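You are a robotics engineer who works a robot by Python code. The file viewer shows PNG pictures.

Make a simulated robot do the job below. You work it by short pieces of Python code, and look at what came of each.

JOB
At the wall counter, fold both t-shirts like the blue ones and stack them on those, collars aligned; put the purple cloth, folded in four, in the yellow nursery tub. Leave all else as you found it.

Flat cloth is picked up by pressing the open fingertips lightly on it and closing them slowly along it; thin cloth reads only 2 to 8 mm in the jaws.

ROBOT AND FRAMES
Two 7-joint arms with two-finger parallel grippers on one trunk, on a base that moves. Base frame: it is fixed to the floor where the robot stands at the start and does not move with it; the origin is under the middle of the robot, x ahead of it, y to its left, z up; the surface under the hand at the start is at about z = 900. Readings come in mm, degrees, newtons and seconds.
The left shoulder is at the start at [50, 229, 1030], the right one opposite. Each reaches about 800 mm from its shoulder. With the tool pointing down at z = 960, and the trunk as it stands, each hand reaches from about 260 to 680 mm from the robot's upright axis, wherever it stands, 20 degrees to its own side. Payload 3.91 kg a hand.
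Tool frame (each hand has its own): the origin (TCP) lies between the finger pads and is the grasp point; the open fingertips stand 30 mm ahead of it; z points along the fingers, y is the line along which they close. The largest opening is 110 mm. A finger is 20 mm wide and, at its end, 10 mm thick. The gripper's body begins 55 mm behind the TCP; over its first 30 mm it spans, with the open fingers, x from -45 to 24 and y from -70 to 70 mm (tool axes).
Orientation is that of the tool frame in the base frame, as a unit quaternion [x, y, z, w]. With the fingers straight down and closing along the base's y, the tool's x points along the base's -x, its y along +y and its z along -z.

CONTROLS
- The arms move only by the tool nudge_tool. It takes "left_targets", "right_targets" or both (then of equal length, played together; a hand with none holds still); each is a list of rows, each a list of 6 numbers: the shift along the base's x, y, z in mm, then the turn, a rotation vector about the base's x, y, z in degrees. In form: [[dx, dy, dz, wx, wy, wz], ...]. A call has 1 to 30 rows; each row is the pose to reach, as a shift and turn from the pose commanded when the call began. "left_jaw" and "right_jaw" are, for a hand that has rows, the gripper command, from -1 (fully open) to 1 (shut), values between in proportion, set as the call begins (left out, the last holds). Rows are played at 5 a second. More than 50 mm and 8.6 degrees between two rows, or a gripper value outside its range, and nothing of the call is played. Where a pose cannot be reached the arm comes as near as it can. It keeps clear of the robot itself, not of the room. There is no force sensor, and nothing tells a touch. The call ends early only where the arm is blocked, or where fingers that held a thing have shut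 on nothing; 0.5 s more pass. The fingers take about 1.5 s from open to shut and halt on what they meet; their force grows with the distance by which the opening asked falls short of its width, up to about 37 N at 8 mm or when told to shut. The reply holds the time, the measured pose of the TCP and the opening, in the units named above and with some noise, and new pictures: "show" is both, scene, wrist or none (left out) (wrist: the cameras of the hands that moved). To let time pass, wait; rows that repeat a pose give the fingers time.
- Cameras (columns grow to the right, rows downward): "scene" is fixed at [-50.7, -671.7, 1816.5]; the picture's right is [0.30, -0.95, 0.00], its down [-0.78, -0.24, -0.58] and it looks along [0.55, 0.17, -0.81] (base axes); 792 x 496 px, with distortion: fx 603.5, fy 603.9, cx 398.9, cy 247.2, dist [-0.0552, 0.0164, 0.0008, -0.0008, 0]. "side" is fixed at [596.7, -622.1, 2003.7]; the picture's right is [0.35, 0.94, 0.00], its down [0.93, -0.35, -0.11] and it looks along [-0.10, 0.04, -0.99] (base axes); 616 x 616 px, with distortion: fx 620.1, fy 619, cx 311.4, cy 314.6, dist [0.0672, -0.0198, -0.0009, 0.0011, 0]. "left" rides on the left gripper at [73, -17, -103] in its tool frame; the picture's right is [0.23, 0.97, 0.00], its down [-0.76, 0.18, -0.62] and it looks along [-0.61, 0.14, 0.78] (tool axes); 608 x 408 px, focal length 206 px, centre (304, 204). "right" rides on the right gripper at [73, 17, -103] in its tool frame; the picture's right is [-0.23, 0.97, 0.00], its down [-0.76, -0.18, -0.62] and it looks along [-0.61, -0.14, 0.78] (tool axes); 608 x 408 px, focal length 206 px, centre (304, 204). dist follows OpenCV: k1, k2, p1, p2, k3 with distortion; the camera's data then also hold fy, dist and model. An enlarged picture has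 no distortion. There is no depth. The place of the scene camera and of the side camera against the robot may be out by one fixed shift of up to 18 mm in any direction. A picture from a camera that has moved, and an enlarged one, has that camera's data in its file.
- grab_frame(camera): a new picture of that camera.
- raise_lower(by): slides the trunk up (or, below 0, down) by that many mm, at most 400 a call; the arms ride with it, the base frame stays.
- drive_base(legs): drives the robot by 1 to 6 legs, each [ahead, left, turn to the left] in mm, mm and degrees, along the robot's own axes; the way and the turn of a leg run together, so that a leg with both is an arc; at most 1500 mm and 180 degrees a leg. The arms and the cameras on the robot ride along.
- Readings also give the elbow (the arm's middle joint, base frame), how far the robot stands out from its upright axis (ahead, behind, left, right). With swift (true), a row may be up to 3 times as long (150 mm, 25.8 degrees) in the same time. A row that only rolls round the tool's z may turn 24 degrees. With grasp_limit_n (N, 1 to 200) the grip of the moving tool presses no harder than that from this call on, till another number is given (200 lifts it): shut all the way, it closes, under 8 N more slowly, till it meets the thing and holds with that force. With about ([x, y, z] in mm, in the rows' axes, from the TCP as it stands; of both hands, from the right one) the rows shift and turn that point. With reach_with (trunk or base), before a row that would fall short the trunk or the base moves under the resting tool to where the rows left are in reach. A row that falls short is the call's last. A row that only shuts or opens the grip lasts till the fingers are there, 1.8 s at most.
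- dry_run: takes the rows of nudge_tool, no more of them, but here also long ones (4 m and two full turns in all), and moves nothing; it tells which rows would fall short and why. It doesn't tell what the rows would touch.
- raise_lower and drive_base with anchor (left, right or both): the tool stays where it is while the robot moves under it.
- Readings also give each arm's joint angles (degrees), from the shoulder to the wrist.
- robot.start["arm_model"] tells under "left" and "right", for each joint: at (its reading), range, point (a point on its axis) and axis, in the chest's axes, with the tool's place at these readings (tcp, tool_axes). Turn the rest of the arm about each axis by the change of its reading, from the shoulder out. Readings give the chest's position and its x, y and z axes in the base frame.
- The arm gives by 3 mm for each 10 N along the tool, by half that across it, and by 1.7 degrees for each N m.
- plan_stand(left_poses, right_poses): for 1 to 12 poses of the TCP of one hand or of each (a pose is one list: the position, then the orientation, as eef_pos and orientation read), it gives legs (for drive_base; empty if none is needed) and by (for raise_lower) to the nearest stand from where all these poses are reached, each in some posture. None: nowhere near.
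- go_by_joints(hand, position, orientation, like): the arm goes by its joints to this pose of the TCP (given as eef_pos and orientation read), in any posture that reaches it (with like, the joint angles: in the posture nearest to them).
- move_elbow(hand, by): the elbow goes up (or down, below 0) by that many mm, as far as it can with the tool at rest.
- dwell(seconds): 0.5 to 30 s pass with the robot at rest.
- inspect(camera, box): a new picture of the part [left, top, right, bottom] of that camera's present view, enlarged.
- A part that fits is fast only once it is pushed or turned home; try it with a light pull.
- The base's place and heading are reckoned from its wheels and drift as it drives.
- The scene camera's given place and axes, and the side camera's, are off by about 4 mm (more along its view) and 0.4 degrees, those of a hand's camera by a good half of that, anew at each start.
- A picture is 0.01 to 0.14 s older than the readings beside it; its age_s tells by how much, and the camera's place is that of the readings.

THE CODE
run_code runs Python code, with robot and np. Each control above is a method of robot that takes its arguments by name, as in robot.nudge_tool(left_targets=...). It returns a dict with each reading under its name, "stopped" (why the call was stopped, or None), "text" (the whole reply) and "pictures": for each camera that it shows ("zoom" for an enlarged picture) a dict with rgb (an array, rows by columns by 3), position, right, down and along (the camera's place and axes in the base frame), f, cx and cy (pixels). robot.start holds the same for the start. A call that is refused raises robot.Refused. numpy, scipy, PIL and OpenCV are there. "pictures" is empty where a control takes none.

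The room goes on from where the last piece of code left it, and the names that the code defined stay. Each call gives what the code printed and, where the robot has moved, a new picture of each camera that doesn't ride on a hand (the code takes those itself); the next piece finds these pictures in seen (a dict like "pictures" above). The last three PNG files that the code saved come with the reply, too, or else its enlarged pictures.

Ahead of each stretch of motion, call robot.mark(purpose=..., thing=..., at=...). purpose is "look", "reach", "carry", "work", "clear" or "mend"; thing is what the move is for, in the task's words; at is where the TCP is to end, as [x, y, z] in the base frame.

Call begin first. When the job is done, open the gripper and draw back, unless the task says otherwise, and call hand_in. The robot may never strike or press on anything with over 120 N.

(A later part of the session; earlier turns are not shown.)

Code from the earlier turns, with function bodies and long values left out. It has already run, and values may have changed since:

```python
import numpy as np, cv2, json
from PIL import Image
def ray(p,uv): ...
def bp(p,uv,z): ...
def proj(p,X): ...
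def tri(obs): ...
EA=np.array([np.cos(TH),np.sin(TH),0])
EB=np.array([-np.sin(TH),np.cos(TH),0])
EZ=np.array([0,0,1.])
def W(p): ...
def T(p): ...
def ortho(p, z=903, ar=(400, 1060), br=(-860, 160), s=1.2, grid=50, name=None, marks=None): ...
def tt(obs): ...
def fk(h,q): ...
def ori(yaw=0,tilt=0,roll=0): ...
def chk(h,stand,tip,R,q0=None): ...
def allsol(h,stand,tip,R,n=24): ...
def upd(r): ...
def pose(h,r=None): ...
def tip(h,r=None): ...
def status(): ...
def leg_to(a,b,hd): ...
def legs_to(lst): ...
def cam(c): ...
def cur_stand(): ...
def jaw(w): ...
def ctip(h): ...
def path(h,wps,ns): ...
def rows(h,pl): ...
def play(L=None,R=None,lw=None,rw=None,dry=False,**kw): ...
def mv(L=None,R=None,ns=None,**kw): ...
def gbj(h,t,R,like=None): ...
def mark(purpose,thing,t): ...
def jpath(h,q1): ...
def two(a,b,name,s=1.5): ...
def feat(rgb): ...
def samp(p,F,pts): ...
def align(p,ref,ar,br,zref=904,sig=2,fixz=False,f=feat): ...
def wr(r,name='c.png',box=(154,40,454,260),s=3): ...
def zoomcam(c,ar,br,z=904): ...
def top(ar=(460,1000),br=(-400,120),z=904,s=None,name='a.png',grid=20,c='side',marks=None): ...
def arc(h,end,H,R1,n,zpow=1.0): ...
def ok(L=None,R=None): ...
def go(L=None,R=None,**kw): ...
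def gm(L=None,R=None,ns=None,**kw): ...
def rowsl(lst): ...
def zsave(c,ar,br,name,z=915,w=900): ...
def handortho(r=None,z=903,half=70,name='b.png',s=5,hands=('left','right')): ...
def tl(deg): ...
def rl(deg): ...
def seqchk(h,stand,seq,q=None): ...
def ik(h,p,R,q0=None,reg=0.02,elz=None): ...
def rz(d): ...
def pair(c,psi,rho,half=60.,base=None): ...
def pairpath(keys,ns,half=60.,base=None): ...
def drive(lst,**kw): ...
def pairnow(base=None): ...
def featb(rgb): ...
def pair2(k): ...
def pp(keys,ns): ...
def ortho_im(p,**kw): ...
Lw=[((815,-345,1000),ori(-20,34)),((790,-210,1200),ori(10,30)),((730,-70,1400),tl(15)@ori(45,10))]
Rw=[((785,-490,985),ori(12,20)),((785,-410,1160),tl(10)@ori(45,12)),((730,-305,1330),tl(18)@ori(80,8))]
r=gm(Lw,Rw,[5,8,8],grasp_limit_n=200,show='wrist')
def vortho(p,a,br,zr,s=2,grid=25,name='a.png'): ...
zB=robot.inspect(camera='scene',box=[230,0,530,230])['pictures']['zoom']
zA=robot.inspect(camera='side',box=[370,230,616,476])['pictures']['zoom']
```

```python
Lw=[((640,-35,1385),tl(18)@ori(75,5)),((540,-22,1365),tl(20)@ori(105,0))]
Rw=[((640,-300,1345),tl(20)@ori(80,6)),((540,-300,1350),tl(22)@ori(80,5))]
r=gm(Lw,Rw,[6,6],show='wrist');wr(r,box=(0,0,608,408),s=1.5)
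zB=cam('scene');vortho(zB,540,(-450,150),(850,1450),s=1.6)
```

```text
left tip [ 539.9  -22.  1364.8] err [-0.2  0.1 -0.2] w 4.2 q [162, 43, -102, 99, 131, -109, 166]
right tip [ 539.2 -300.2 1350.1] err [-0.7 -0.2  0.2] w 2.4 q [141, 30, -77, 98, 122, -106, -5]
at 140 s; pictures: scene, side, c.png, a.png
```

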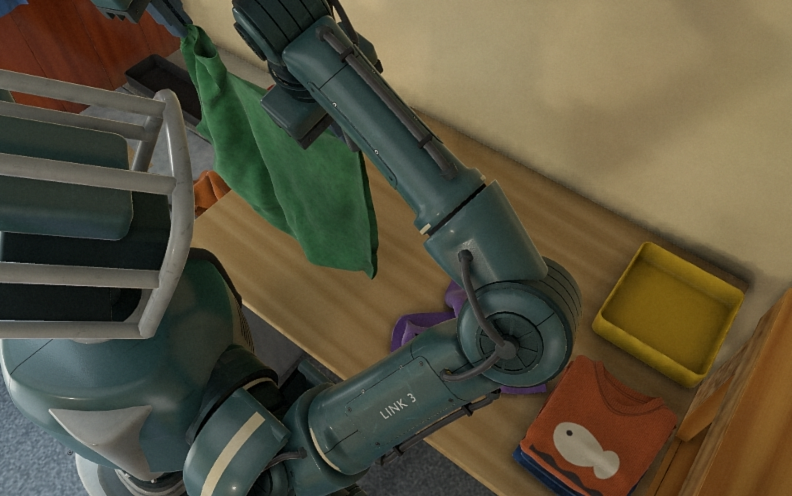

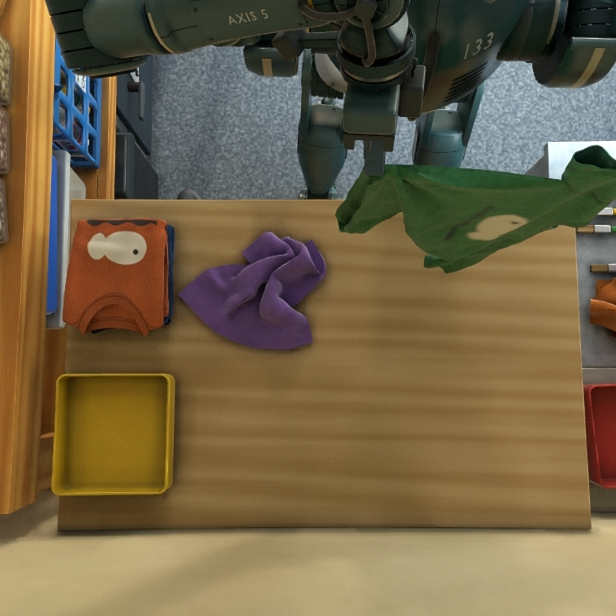

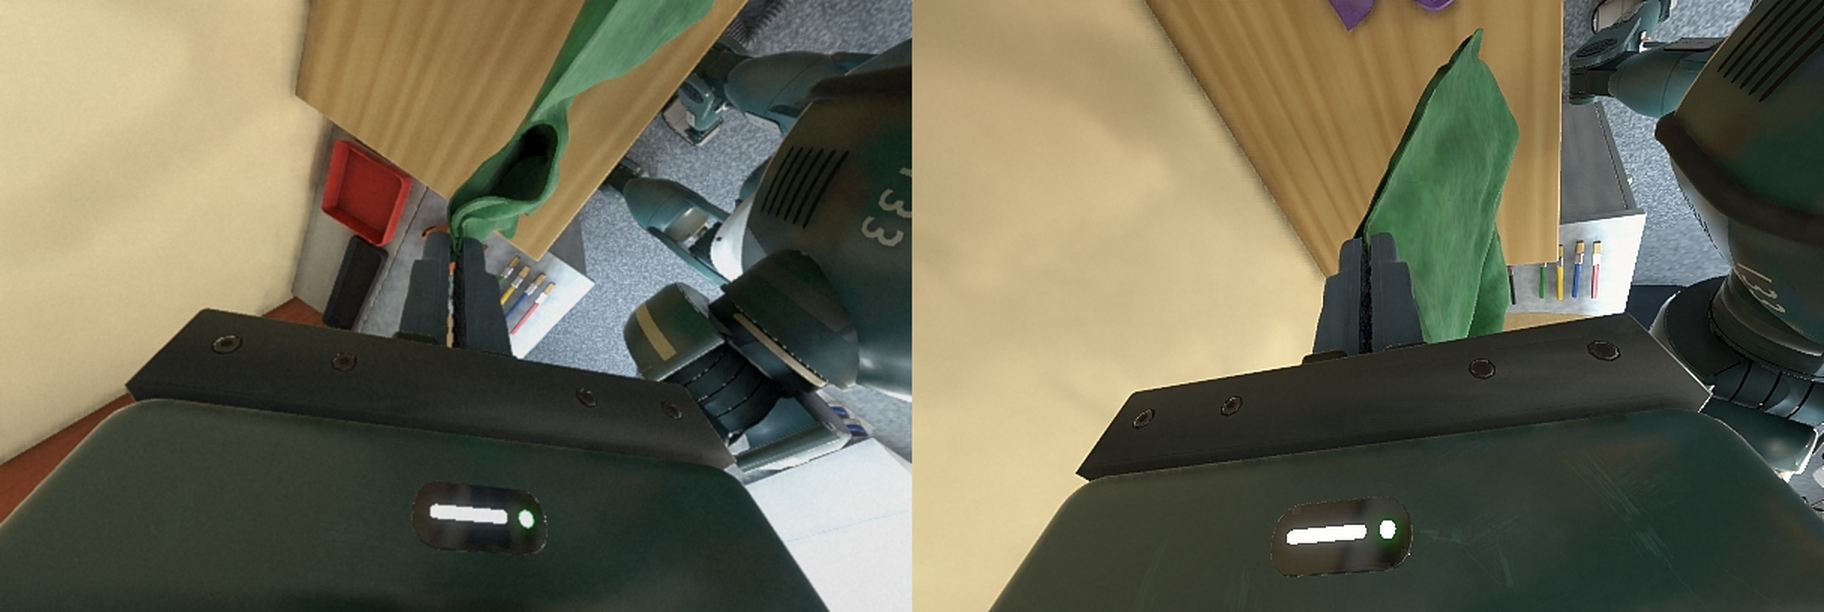

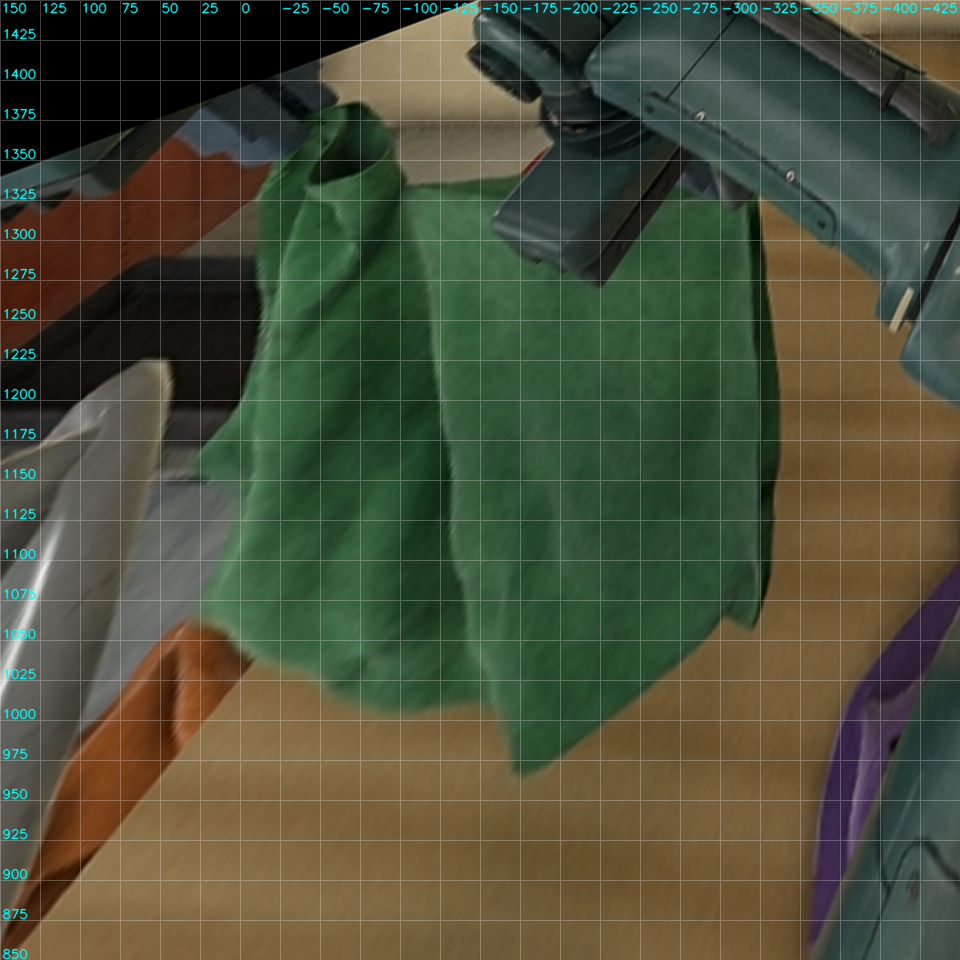

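```python
zB=robot.inspect(camera='scene',box=[160,90,420,290])['pictures']['zoom'];Image.fromarray(zB['rgb']).resize((1584,992),Image.LANCZOS).save('b.png')
zA=robot.inspect(camera='side',box=[326,80,616,370])['pictures']['zoom'];Image.fromarray(zA['rgb']).resize((1232,1232),Image.LANCZOS).save('c.png')
```

```text
at 142 s; pictures: b.png, c.png
```

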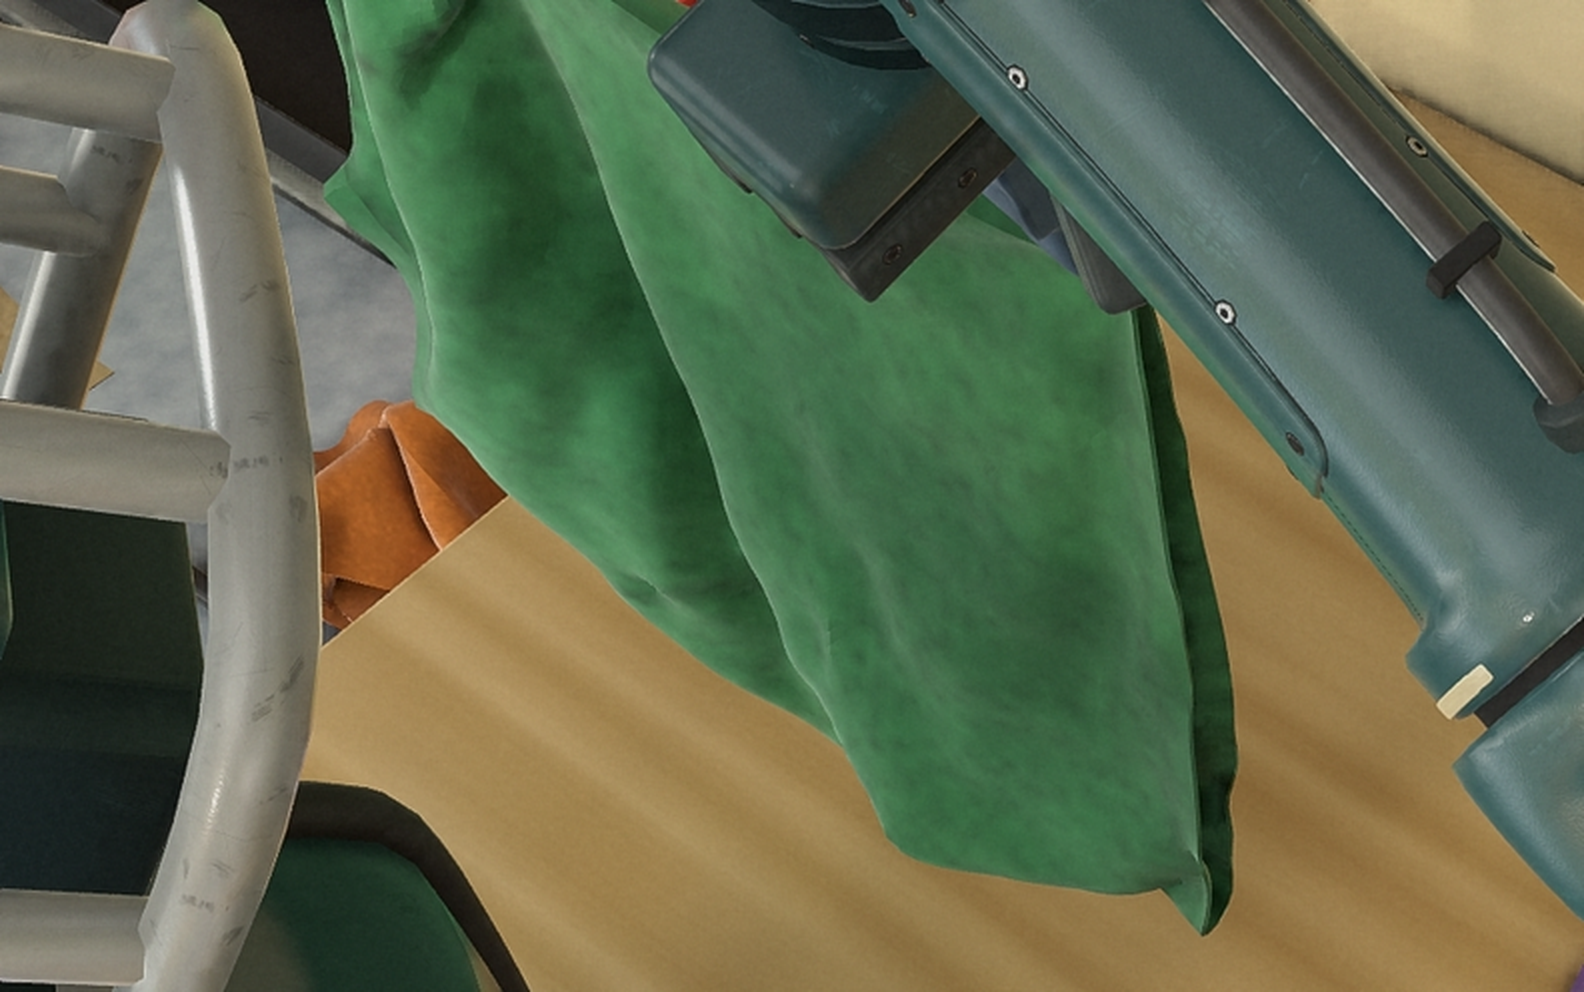

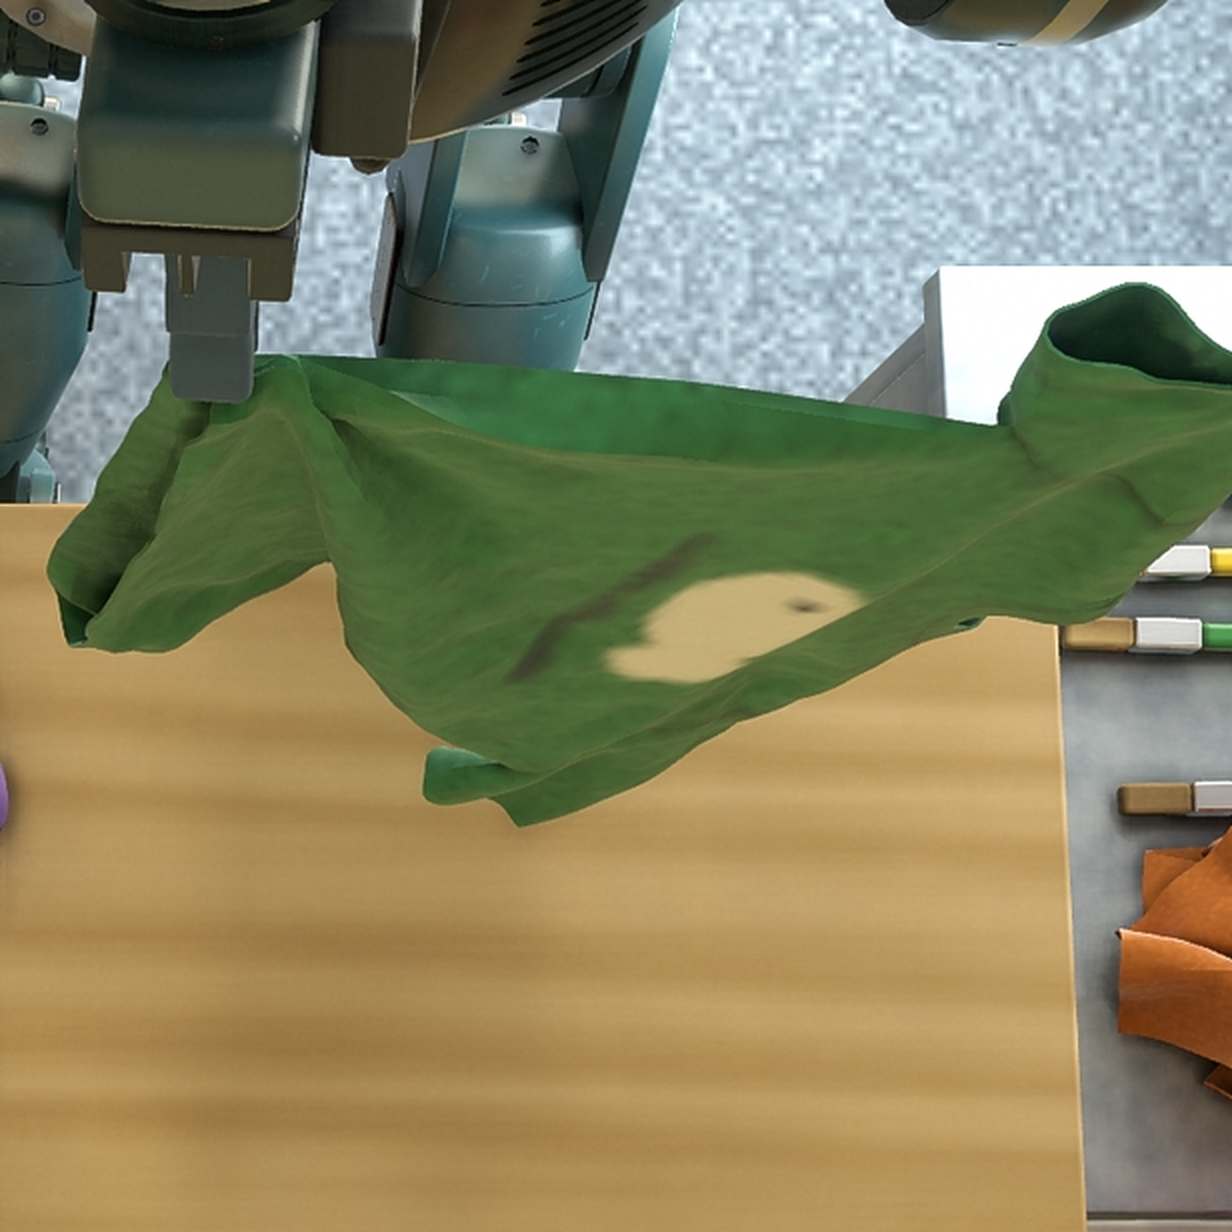

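```python
for a0,t0 in[(500,22),(480,22),(460,25)]:
    Lw=[((a0,-22,1355),tl(t0)@ori(92,0)),((a0+60,-24,1315),tl(24)@ori(88,0)),((720,-30,1195),tl(28)@ori(75,3)),((870,-34,1070),tl(32)@ori(62,5)),((940,-36,1005),tl(36)@ori(55,5))]
    Rw=[((a0,-300,1335),tl(t0)@ori(80,5)),((a0+55,-300,1285),tl(24)@ori(80,5)),((690,-300,1140),tl(24)@ori(80,5)),((815,-300,1000),tl(24)@ori(80,5)),((880,-300,945),tl(24)@ori(80,5))]
    print(a0,ok(path('left',Lw,[3,3,6,6,4]),path('right',Rw,[3,3,6,6,4])))
```

```text
500 True
480 True
460 True
at 142 s; pictures: scene, side
```

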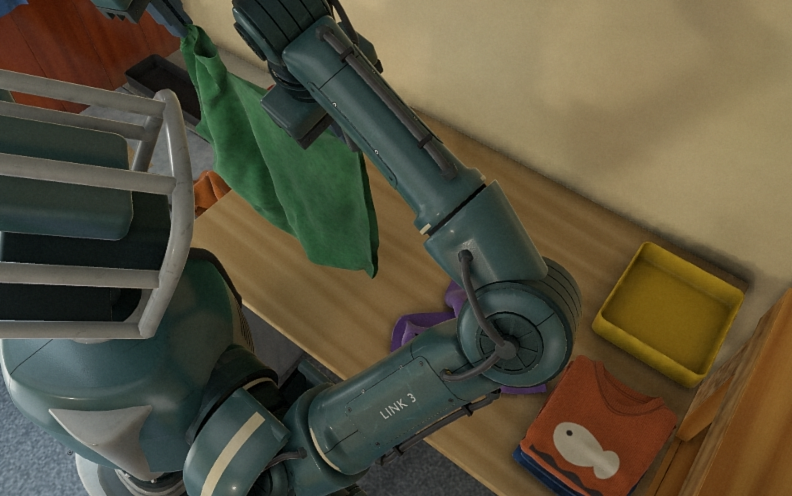

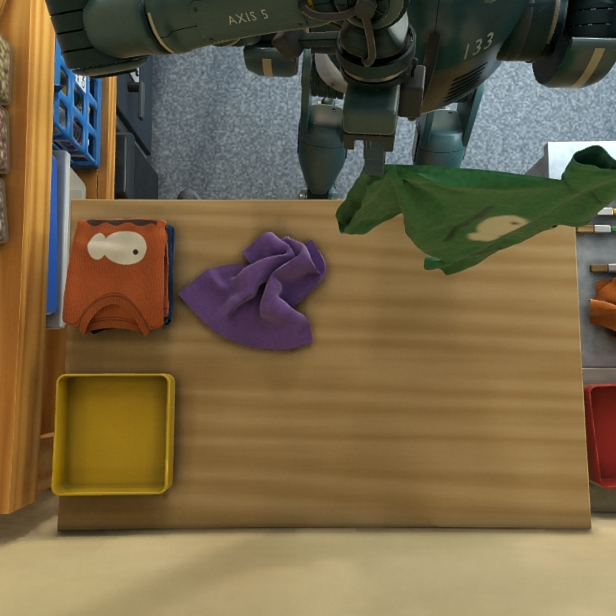

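```python
mark('work','green t-shirt',(940,-24,1005))
Lw=[((465,-14,1360),tl(24)@ori(92,0)),((530,-14,1318),tl(24)@ori(88,0)),((700,-18,1200),tl(28)@ori(75,3)),((860,-22,1075),tl(32)@ori(62,5)),((940,-24,1005),tl(36)@ori(55,5))]
Rw=[((465,-290,1335),tl(24)@ori(80,5)),((525,-289,1283),tl(24)@ori(80,5)),((670,-288,1140),tl(24)@ori(80,5)),((805,-288,1005),tl(24)@ori(80,5)),((878,-288,945),tl(24)@ori(80,5))]
r=gm(Lw,Rw,[5,4,7,7,4],show='wrist');wr(r,box=(0,0,608,408),s=1.5)
top();
```

```text
left tip [ 939.8  -23.4 1004.9] err [-0.1  0.6  0. ] w 4.2 q [102, 26, -116, 66, 75, -51, 110]
right tip [ 876.9 -287.9  945. ] err [-1.   0.3 -0. ] w 2.4 q [92, 11, -104, 58, 84, -58, -32]
at 148 s; pictures: scene, side, c.png, a.png
```

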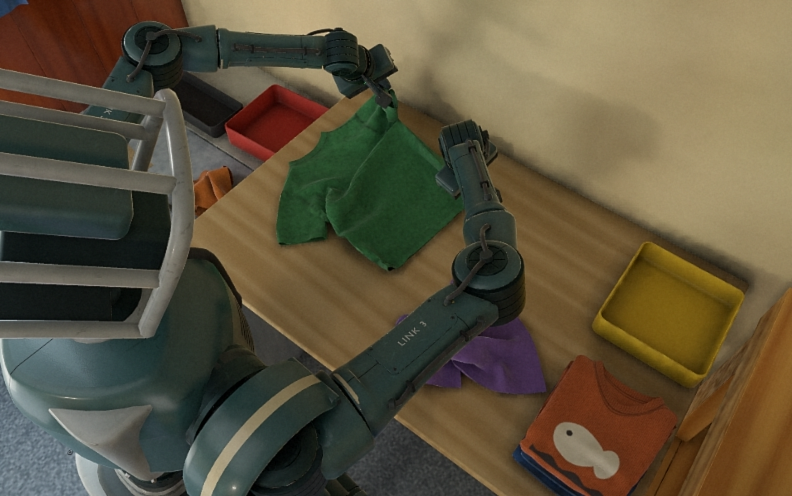

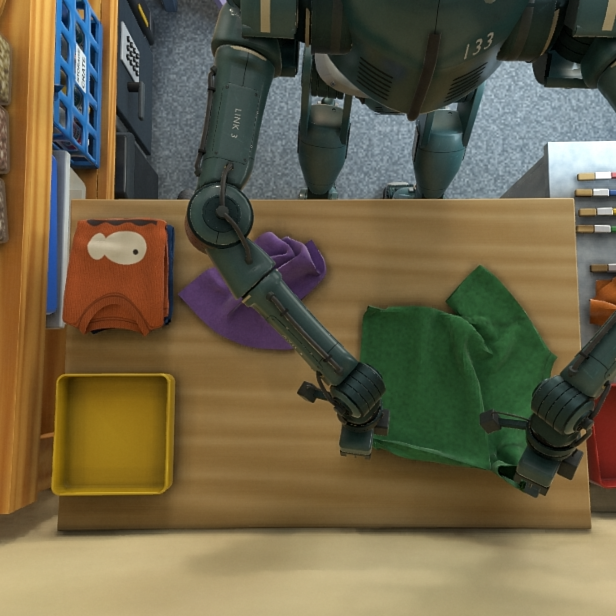

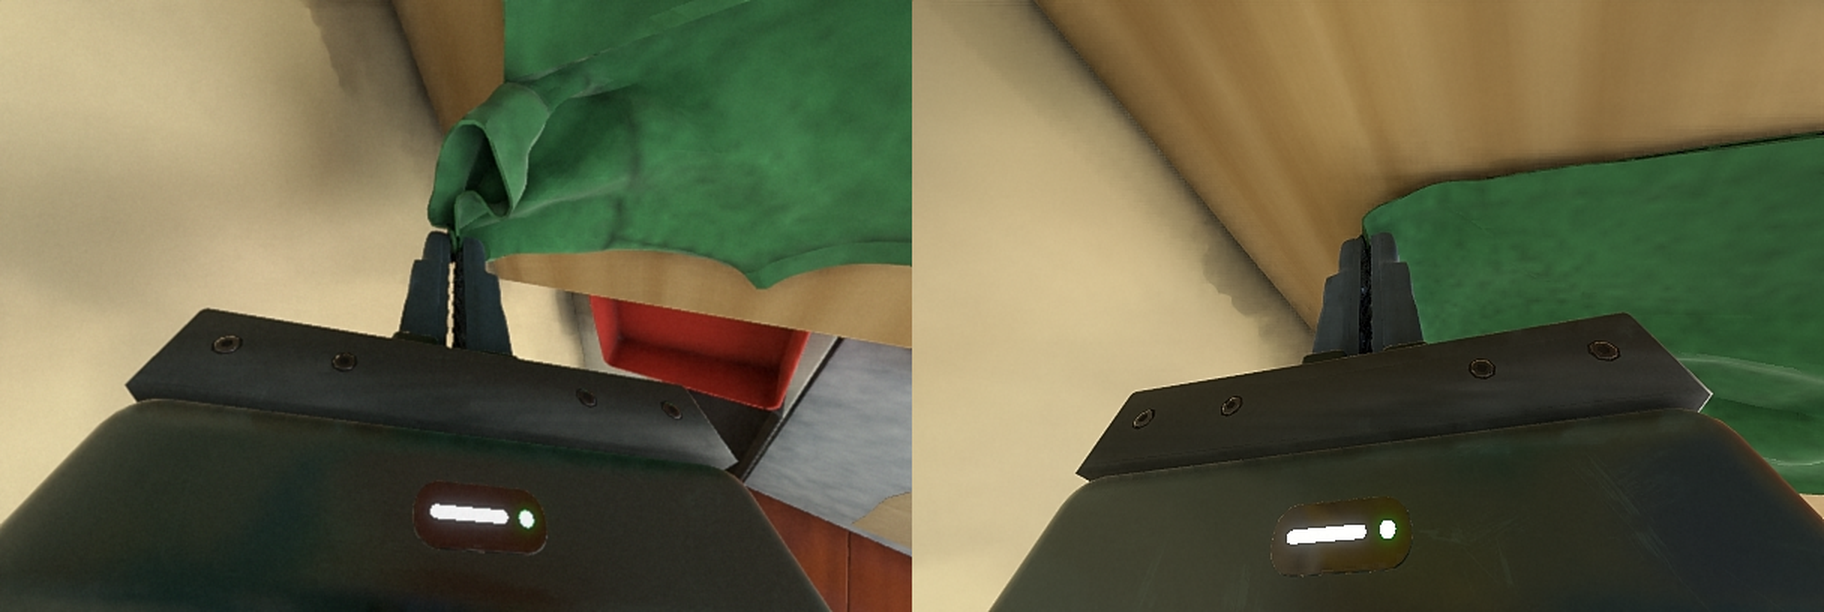

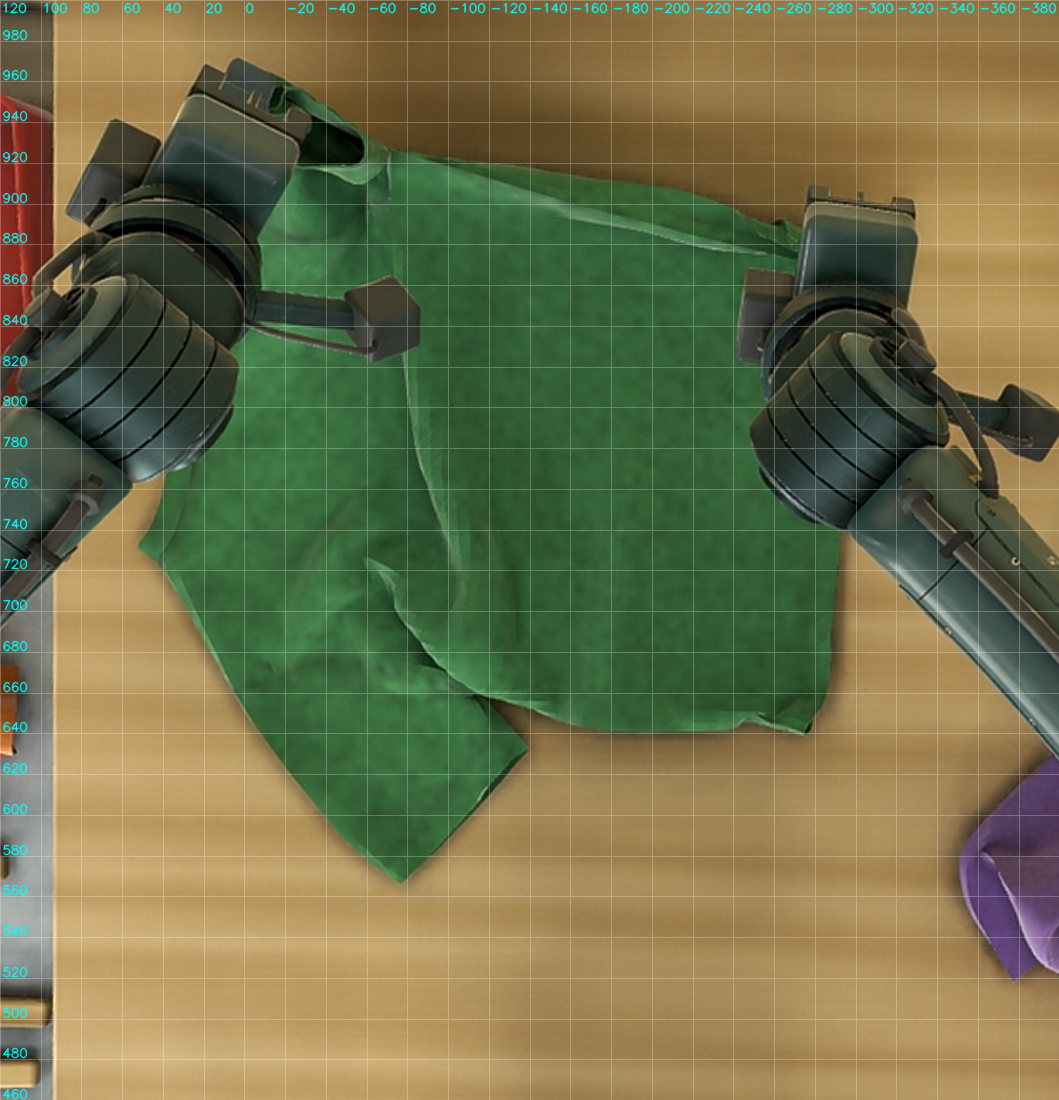

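```python
Lc,Rc=r['pictures']['left'],r['pictures']['right']
Image.fromarray(np.hstack([ortho_im(Lc,z=904,ar=(600,1000),br=(-150,120),s=2.6,grid=20),ortho_im(Rc,z=904,ar=(600,1000),br=(-400,-130),s=2.6,grid=20)])).save('a.png')
top(c='scene',name='b.png');
```

```text
at 148 s; pictures: a.png, b.png
```

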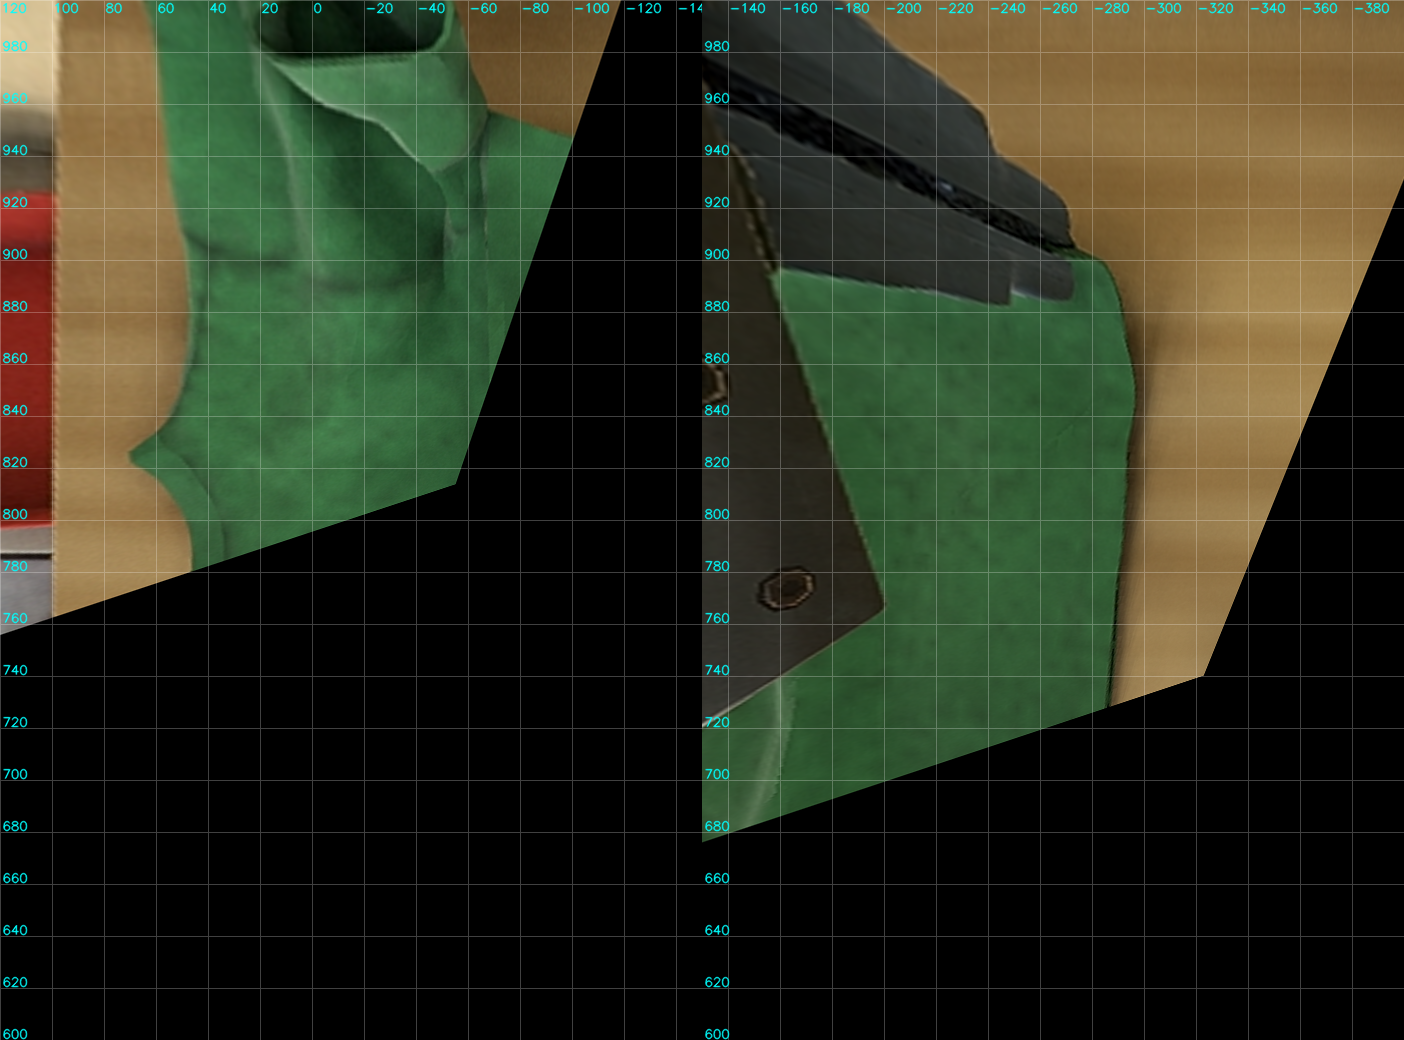

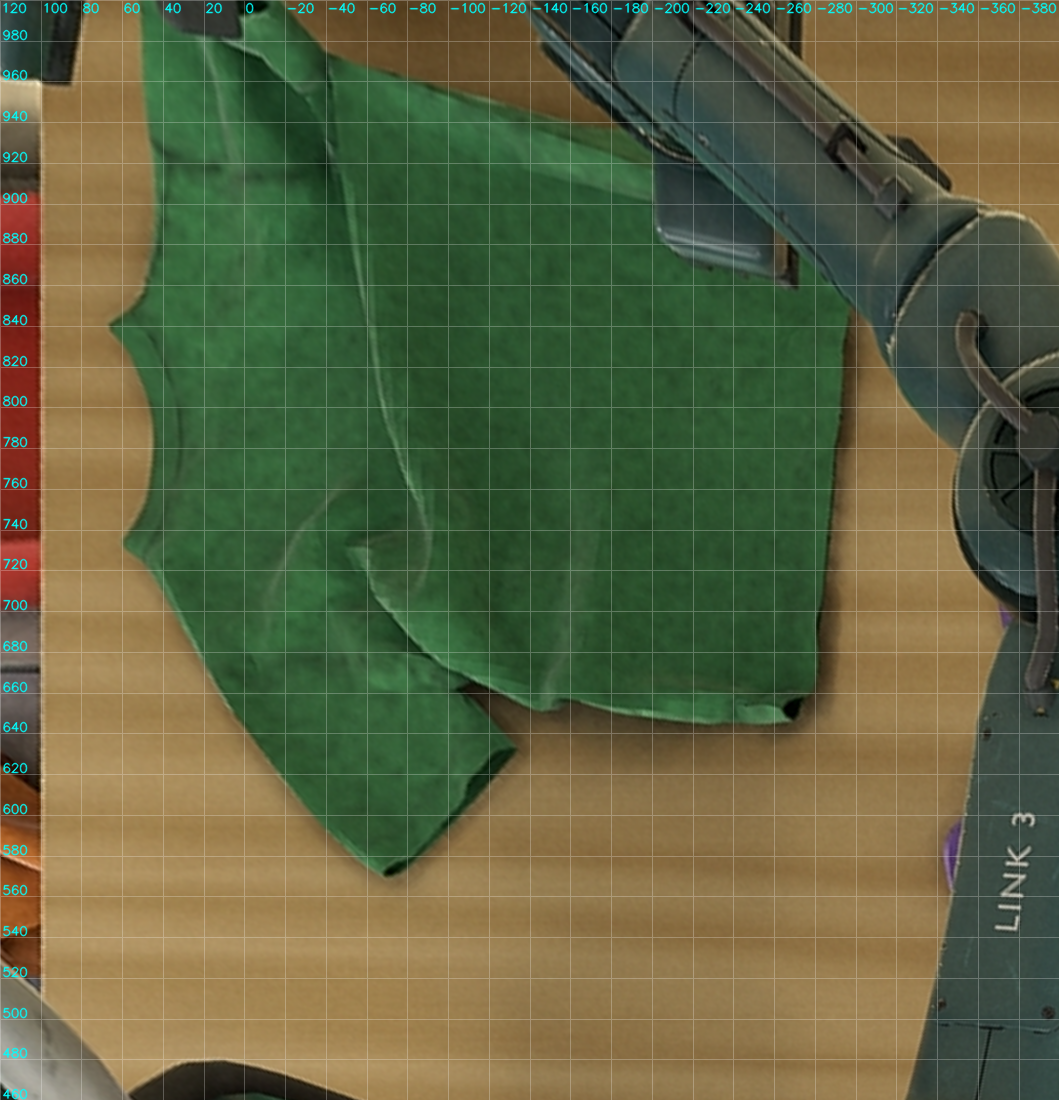

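```python
mark('work','green t-shirt',(745,-30,935))
Lw=[((880,-25,1025),tl(37)@ori(52,5)),((805,-27,1002),tl(39)@ori(46,5)),((748,-30,935),tl(40)@ori(40,5))]
Rw=[((860,-291,952),tl(26)@ori(80,5)),((838,-295,943),tl(28)@ori(80,5)),((822,-298,922),tl(30)@ori(80,5))]
r=gm(Lw,Rw,[3,4,5],show='wrist');wr(r,box=(0,0,608,300),s=1.5)
top();
```

```text
left tip [747.5 -29.8 935.4] err [-0.6  0.3  0.3] w 4.2 q [100, 46, -121, 120, 35, -67, 138]
right tip [ 821.6 -298.   921.6] err [-0.4  0.1 -0.5] w 2.4 q [94, 21, -111, 84, 67, -53, -9]
at 151 s; pictures: scene, side, c.png, a.png
```

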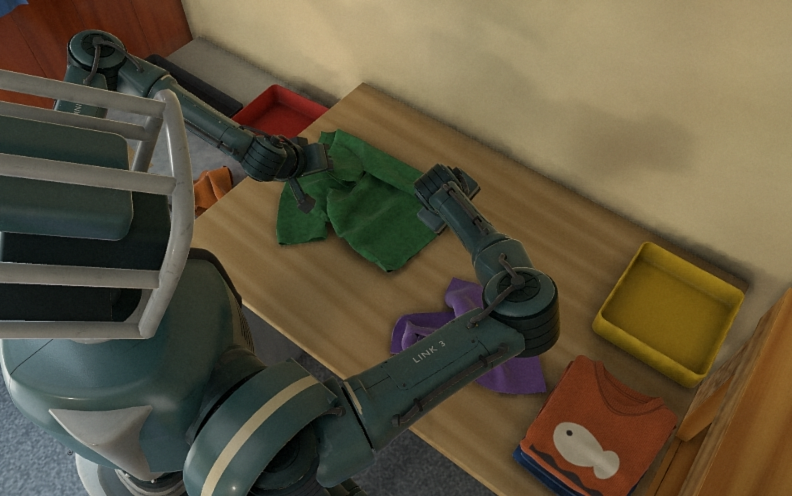

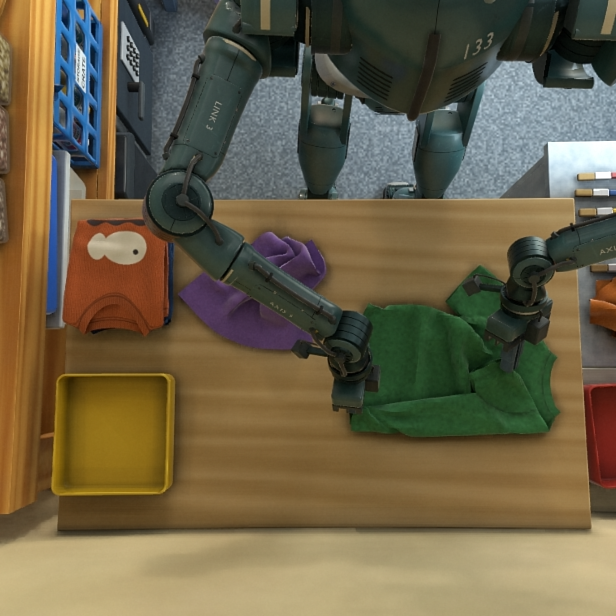

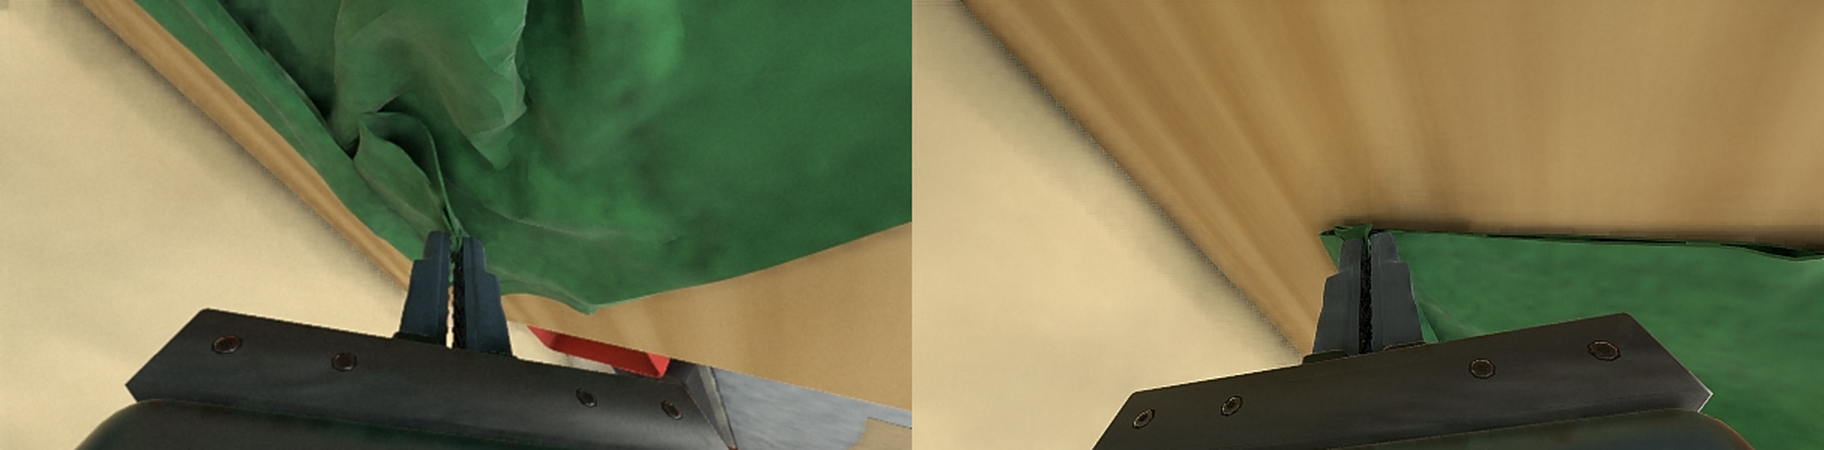

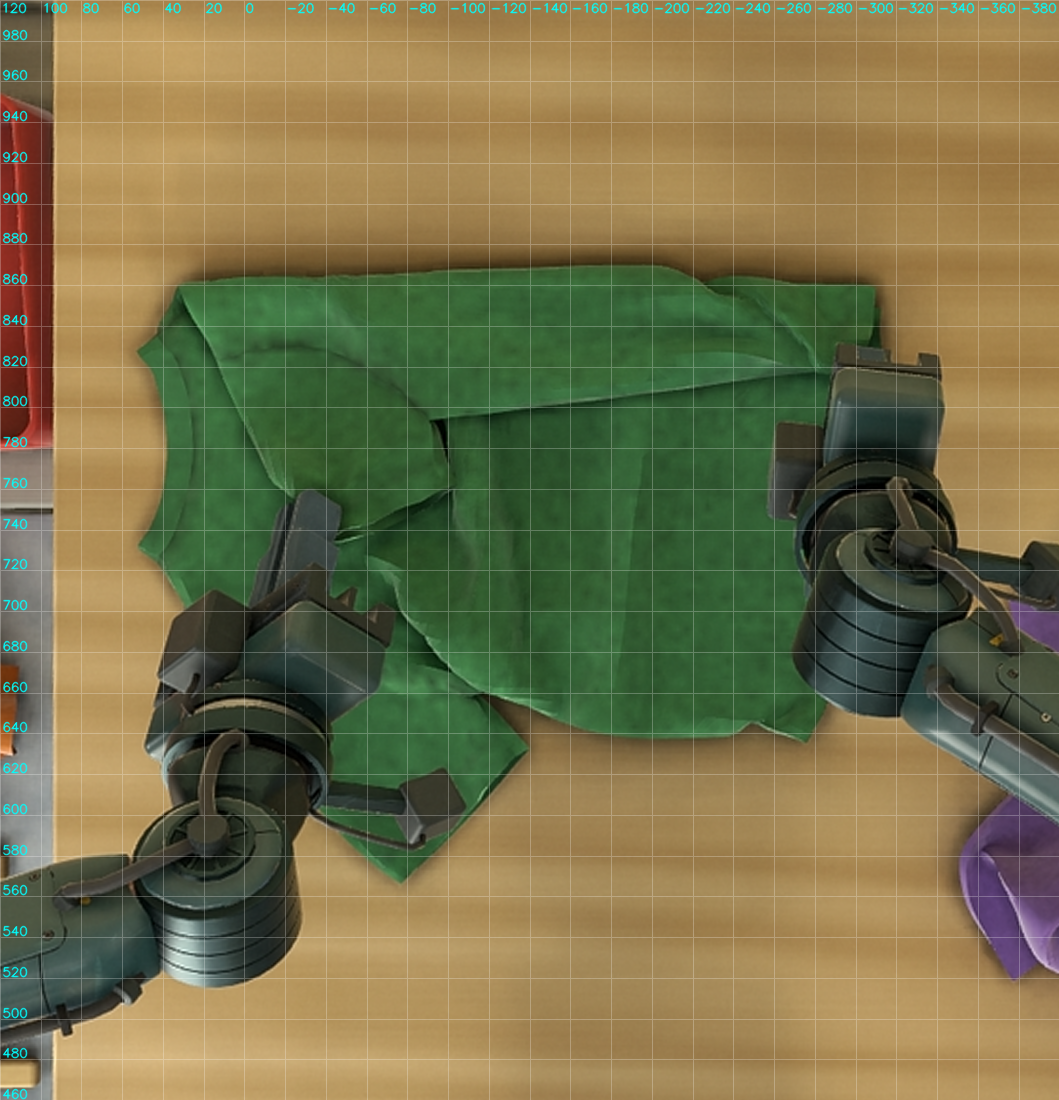

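```python
mark('clear','green t-shirt',(700,-35,975))
Lw=[((745,-30,935),None),((715,-36,962),tl(32)@ori(48,4))]
Rw=[((820,-298,921),None),((790,-296,945),tl(24)@ori(82,4))]
r=gm(Lw,Rw,[2,3],lw=28,rw=28)
mark('reach','green t-shirt',(578,-68,900))
Lw=[((640,-55,975),tl(14)@ori(78,0)),((578,-66,945),ori(100,0))]
Rw=[((710,-275,975),tl(10)@ori(86,0)),((650,-257,945),ori(88,0))]
r=gm(Lw,Rw,[4,5],show='wrist');handortho(r,z=905);wr(r)
top();
```

```text
left tip [714.9 -35.3 962.1] err [-0.1  0.7  0.2] w 28.2 q [104, 48, -116, 123, 53, -70, 137]
right tip [ 790.  -296.3  945.1] err [-0.  -0.2  0.1] w 28.4 q [97, 22, -109, 88, 76, -60, -14]
Traceback (most recent call last):
  File "code69", line 9, in <module>
    r=gm(Lw,Rw,[4,5],show='wrist');handortho(r,z=905);wr(r)
  File "code22", line 13, in gm
    return go(path('left',L,ns) if L is not None else None,path('right',R,ns) if R is not None else None,**kw)
  File "code22", line 10, in go
    if ok(L,R): return play(L,R,**kw)
                       ~~~~^^^^^^^^^^
  File "code12", line 28, in play
    r=upd(robot.nudge_tool(**a,**kw))
          ~~~~~~~~~~~~~~~~^^^^^^^^^^
Refused: row 1 steps farther than a row can; nothing moved
at 153 s; pictures: scene, side
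```

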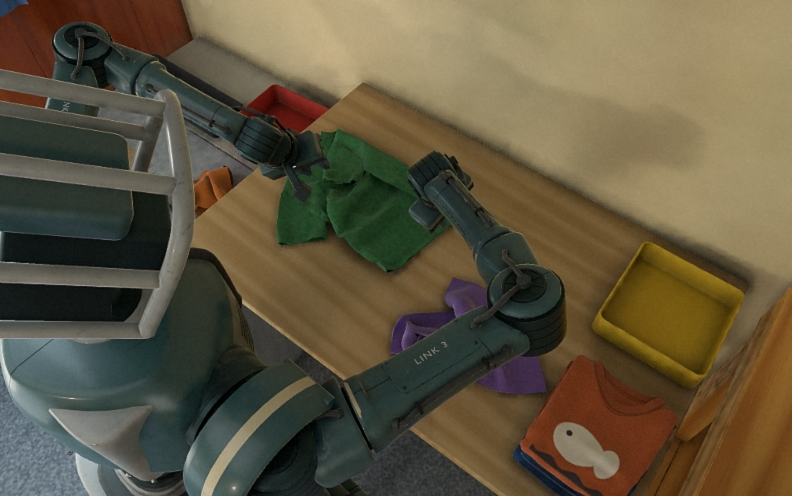

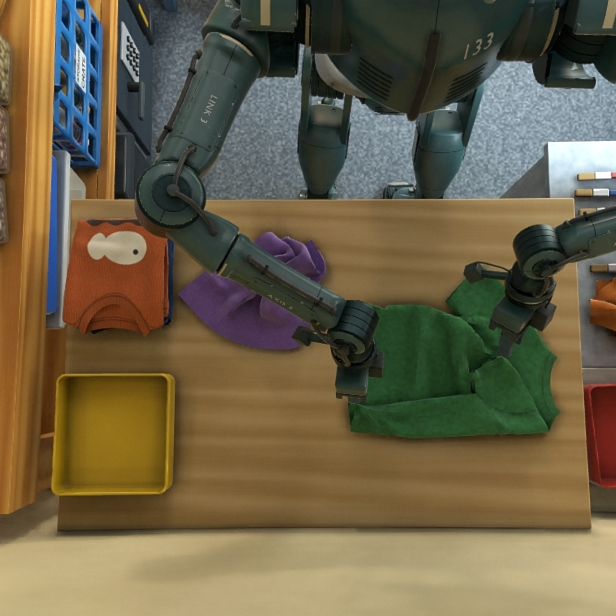

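```python
Lw=[((640,-52,985),tl(14)@ori(-15,0)),((580,-66,945),ori(-80,0))]
Rw=[((710,-275,975),tl(10)@ori(86,0)),((650,-257,945),ori(88,0))]
r=gm(Lw,Rw,[8,8],show='wrist');handortho(r,z=905);wr(r)
top();
```

```text
left tip [579.9 -65.8 944.9] err [-0.   0.2 -0.1] w 28.2 q [110, 44, -118, 124, 94, -71, -1]
right tip [ 649.2 -256.8  944.6] err [-0.9  0.1 -0.4] w 28.4 q [98, 18, -105, 96, 97, -77, -15]
at 157 s; pictures: scene, side, b.png, c.png, a.png
```

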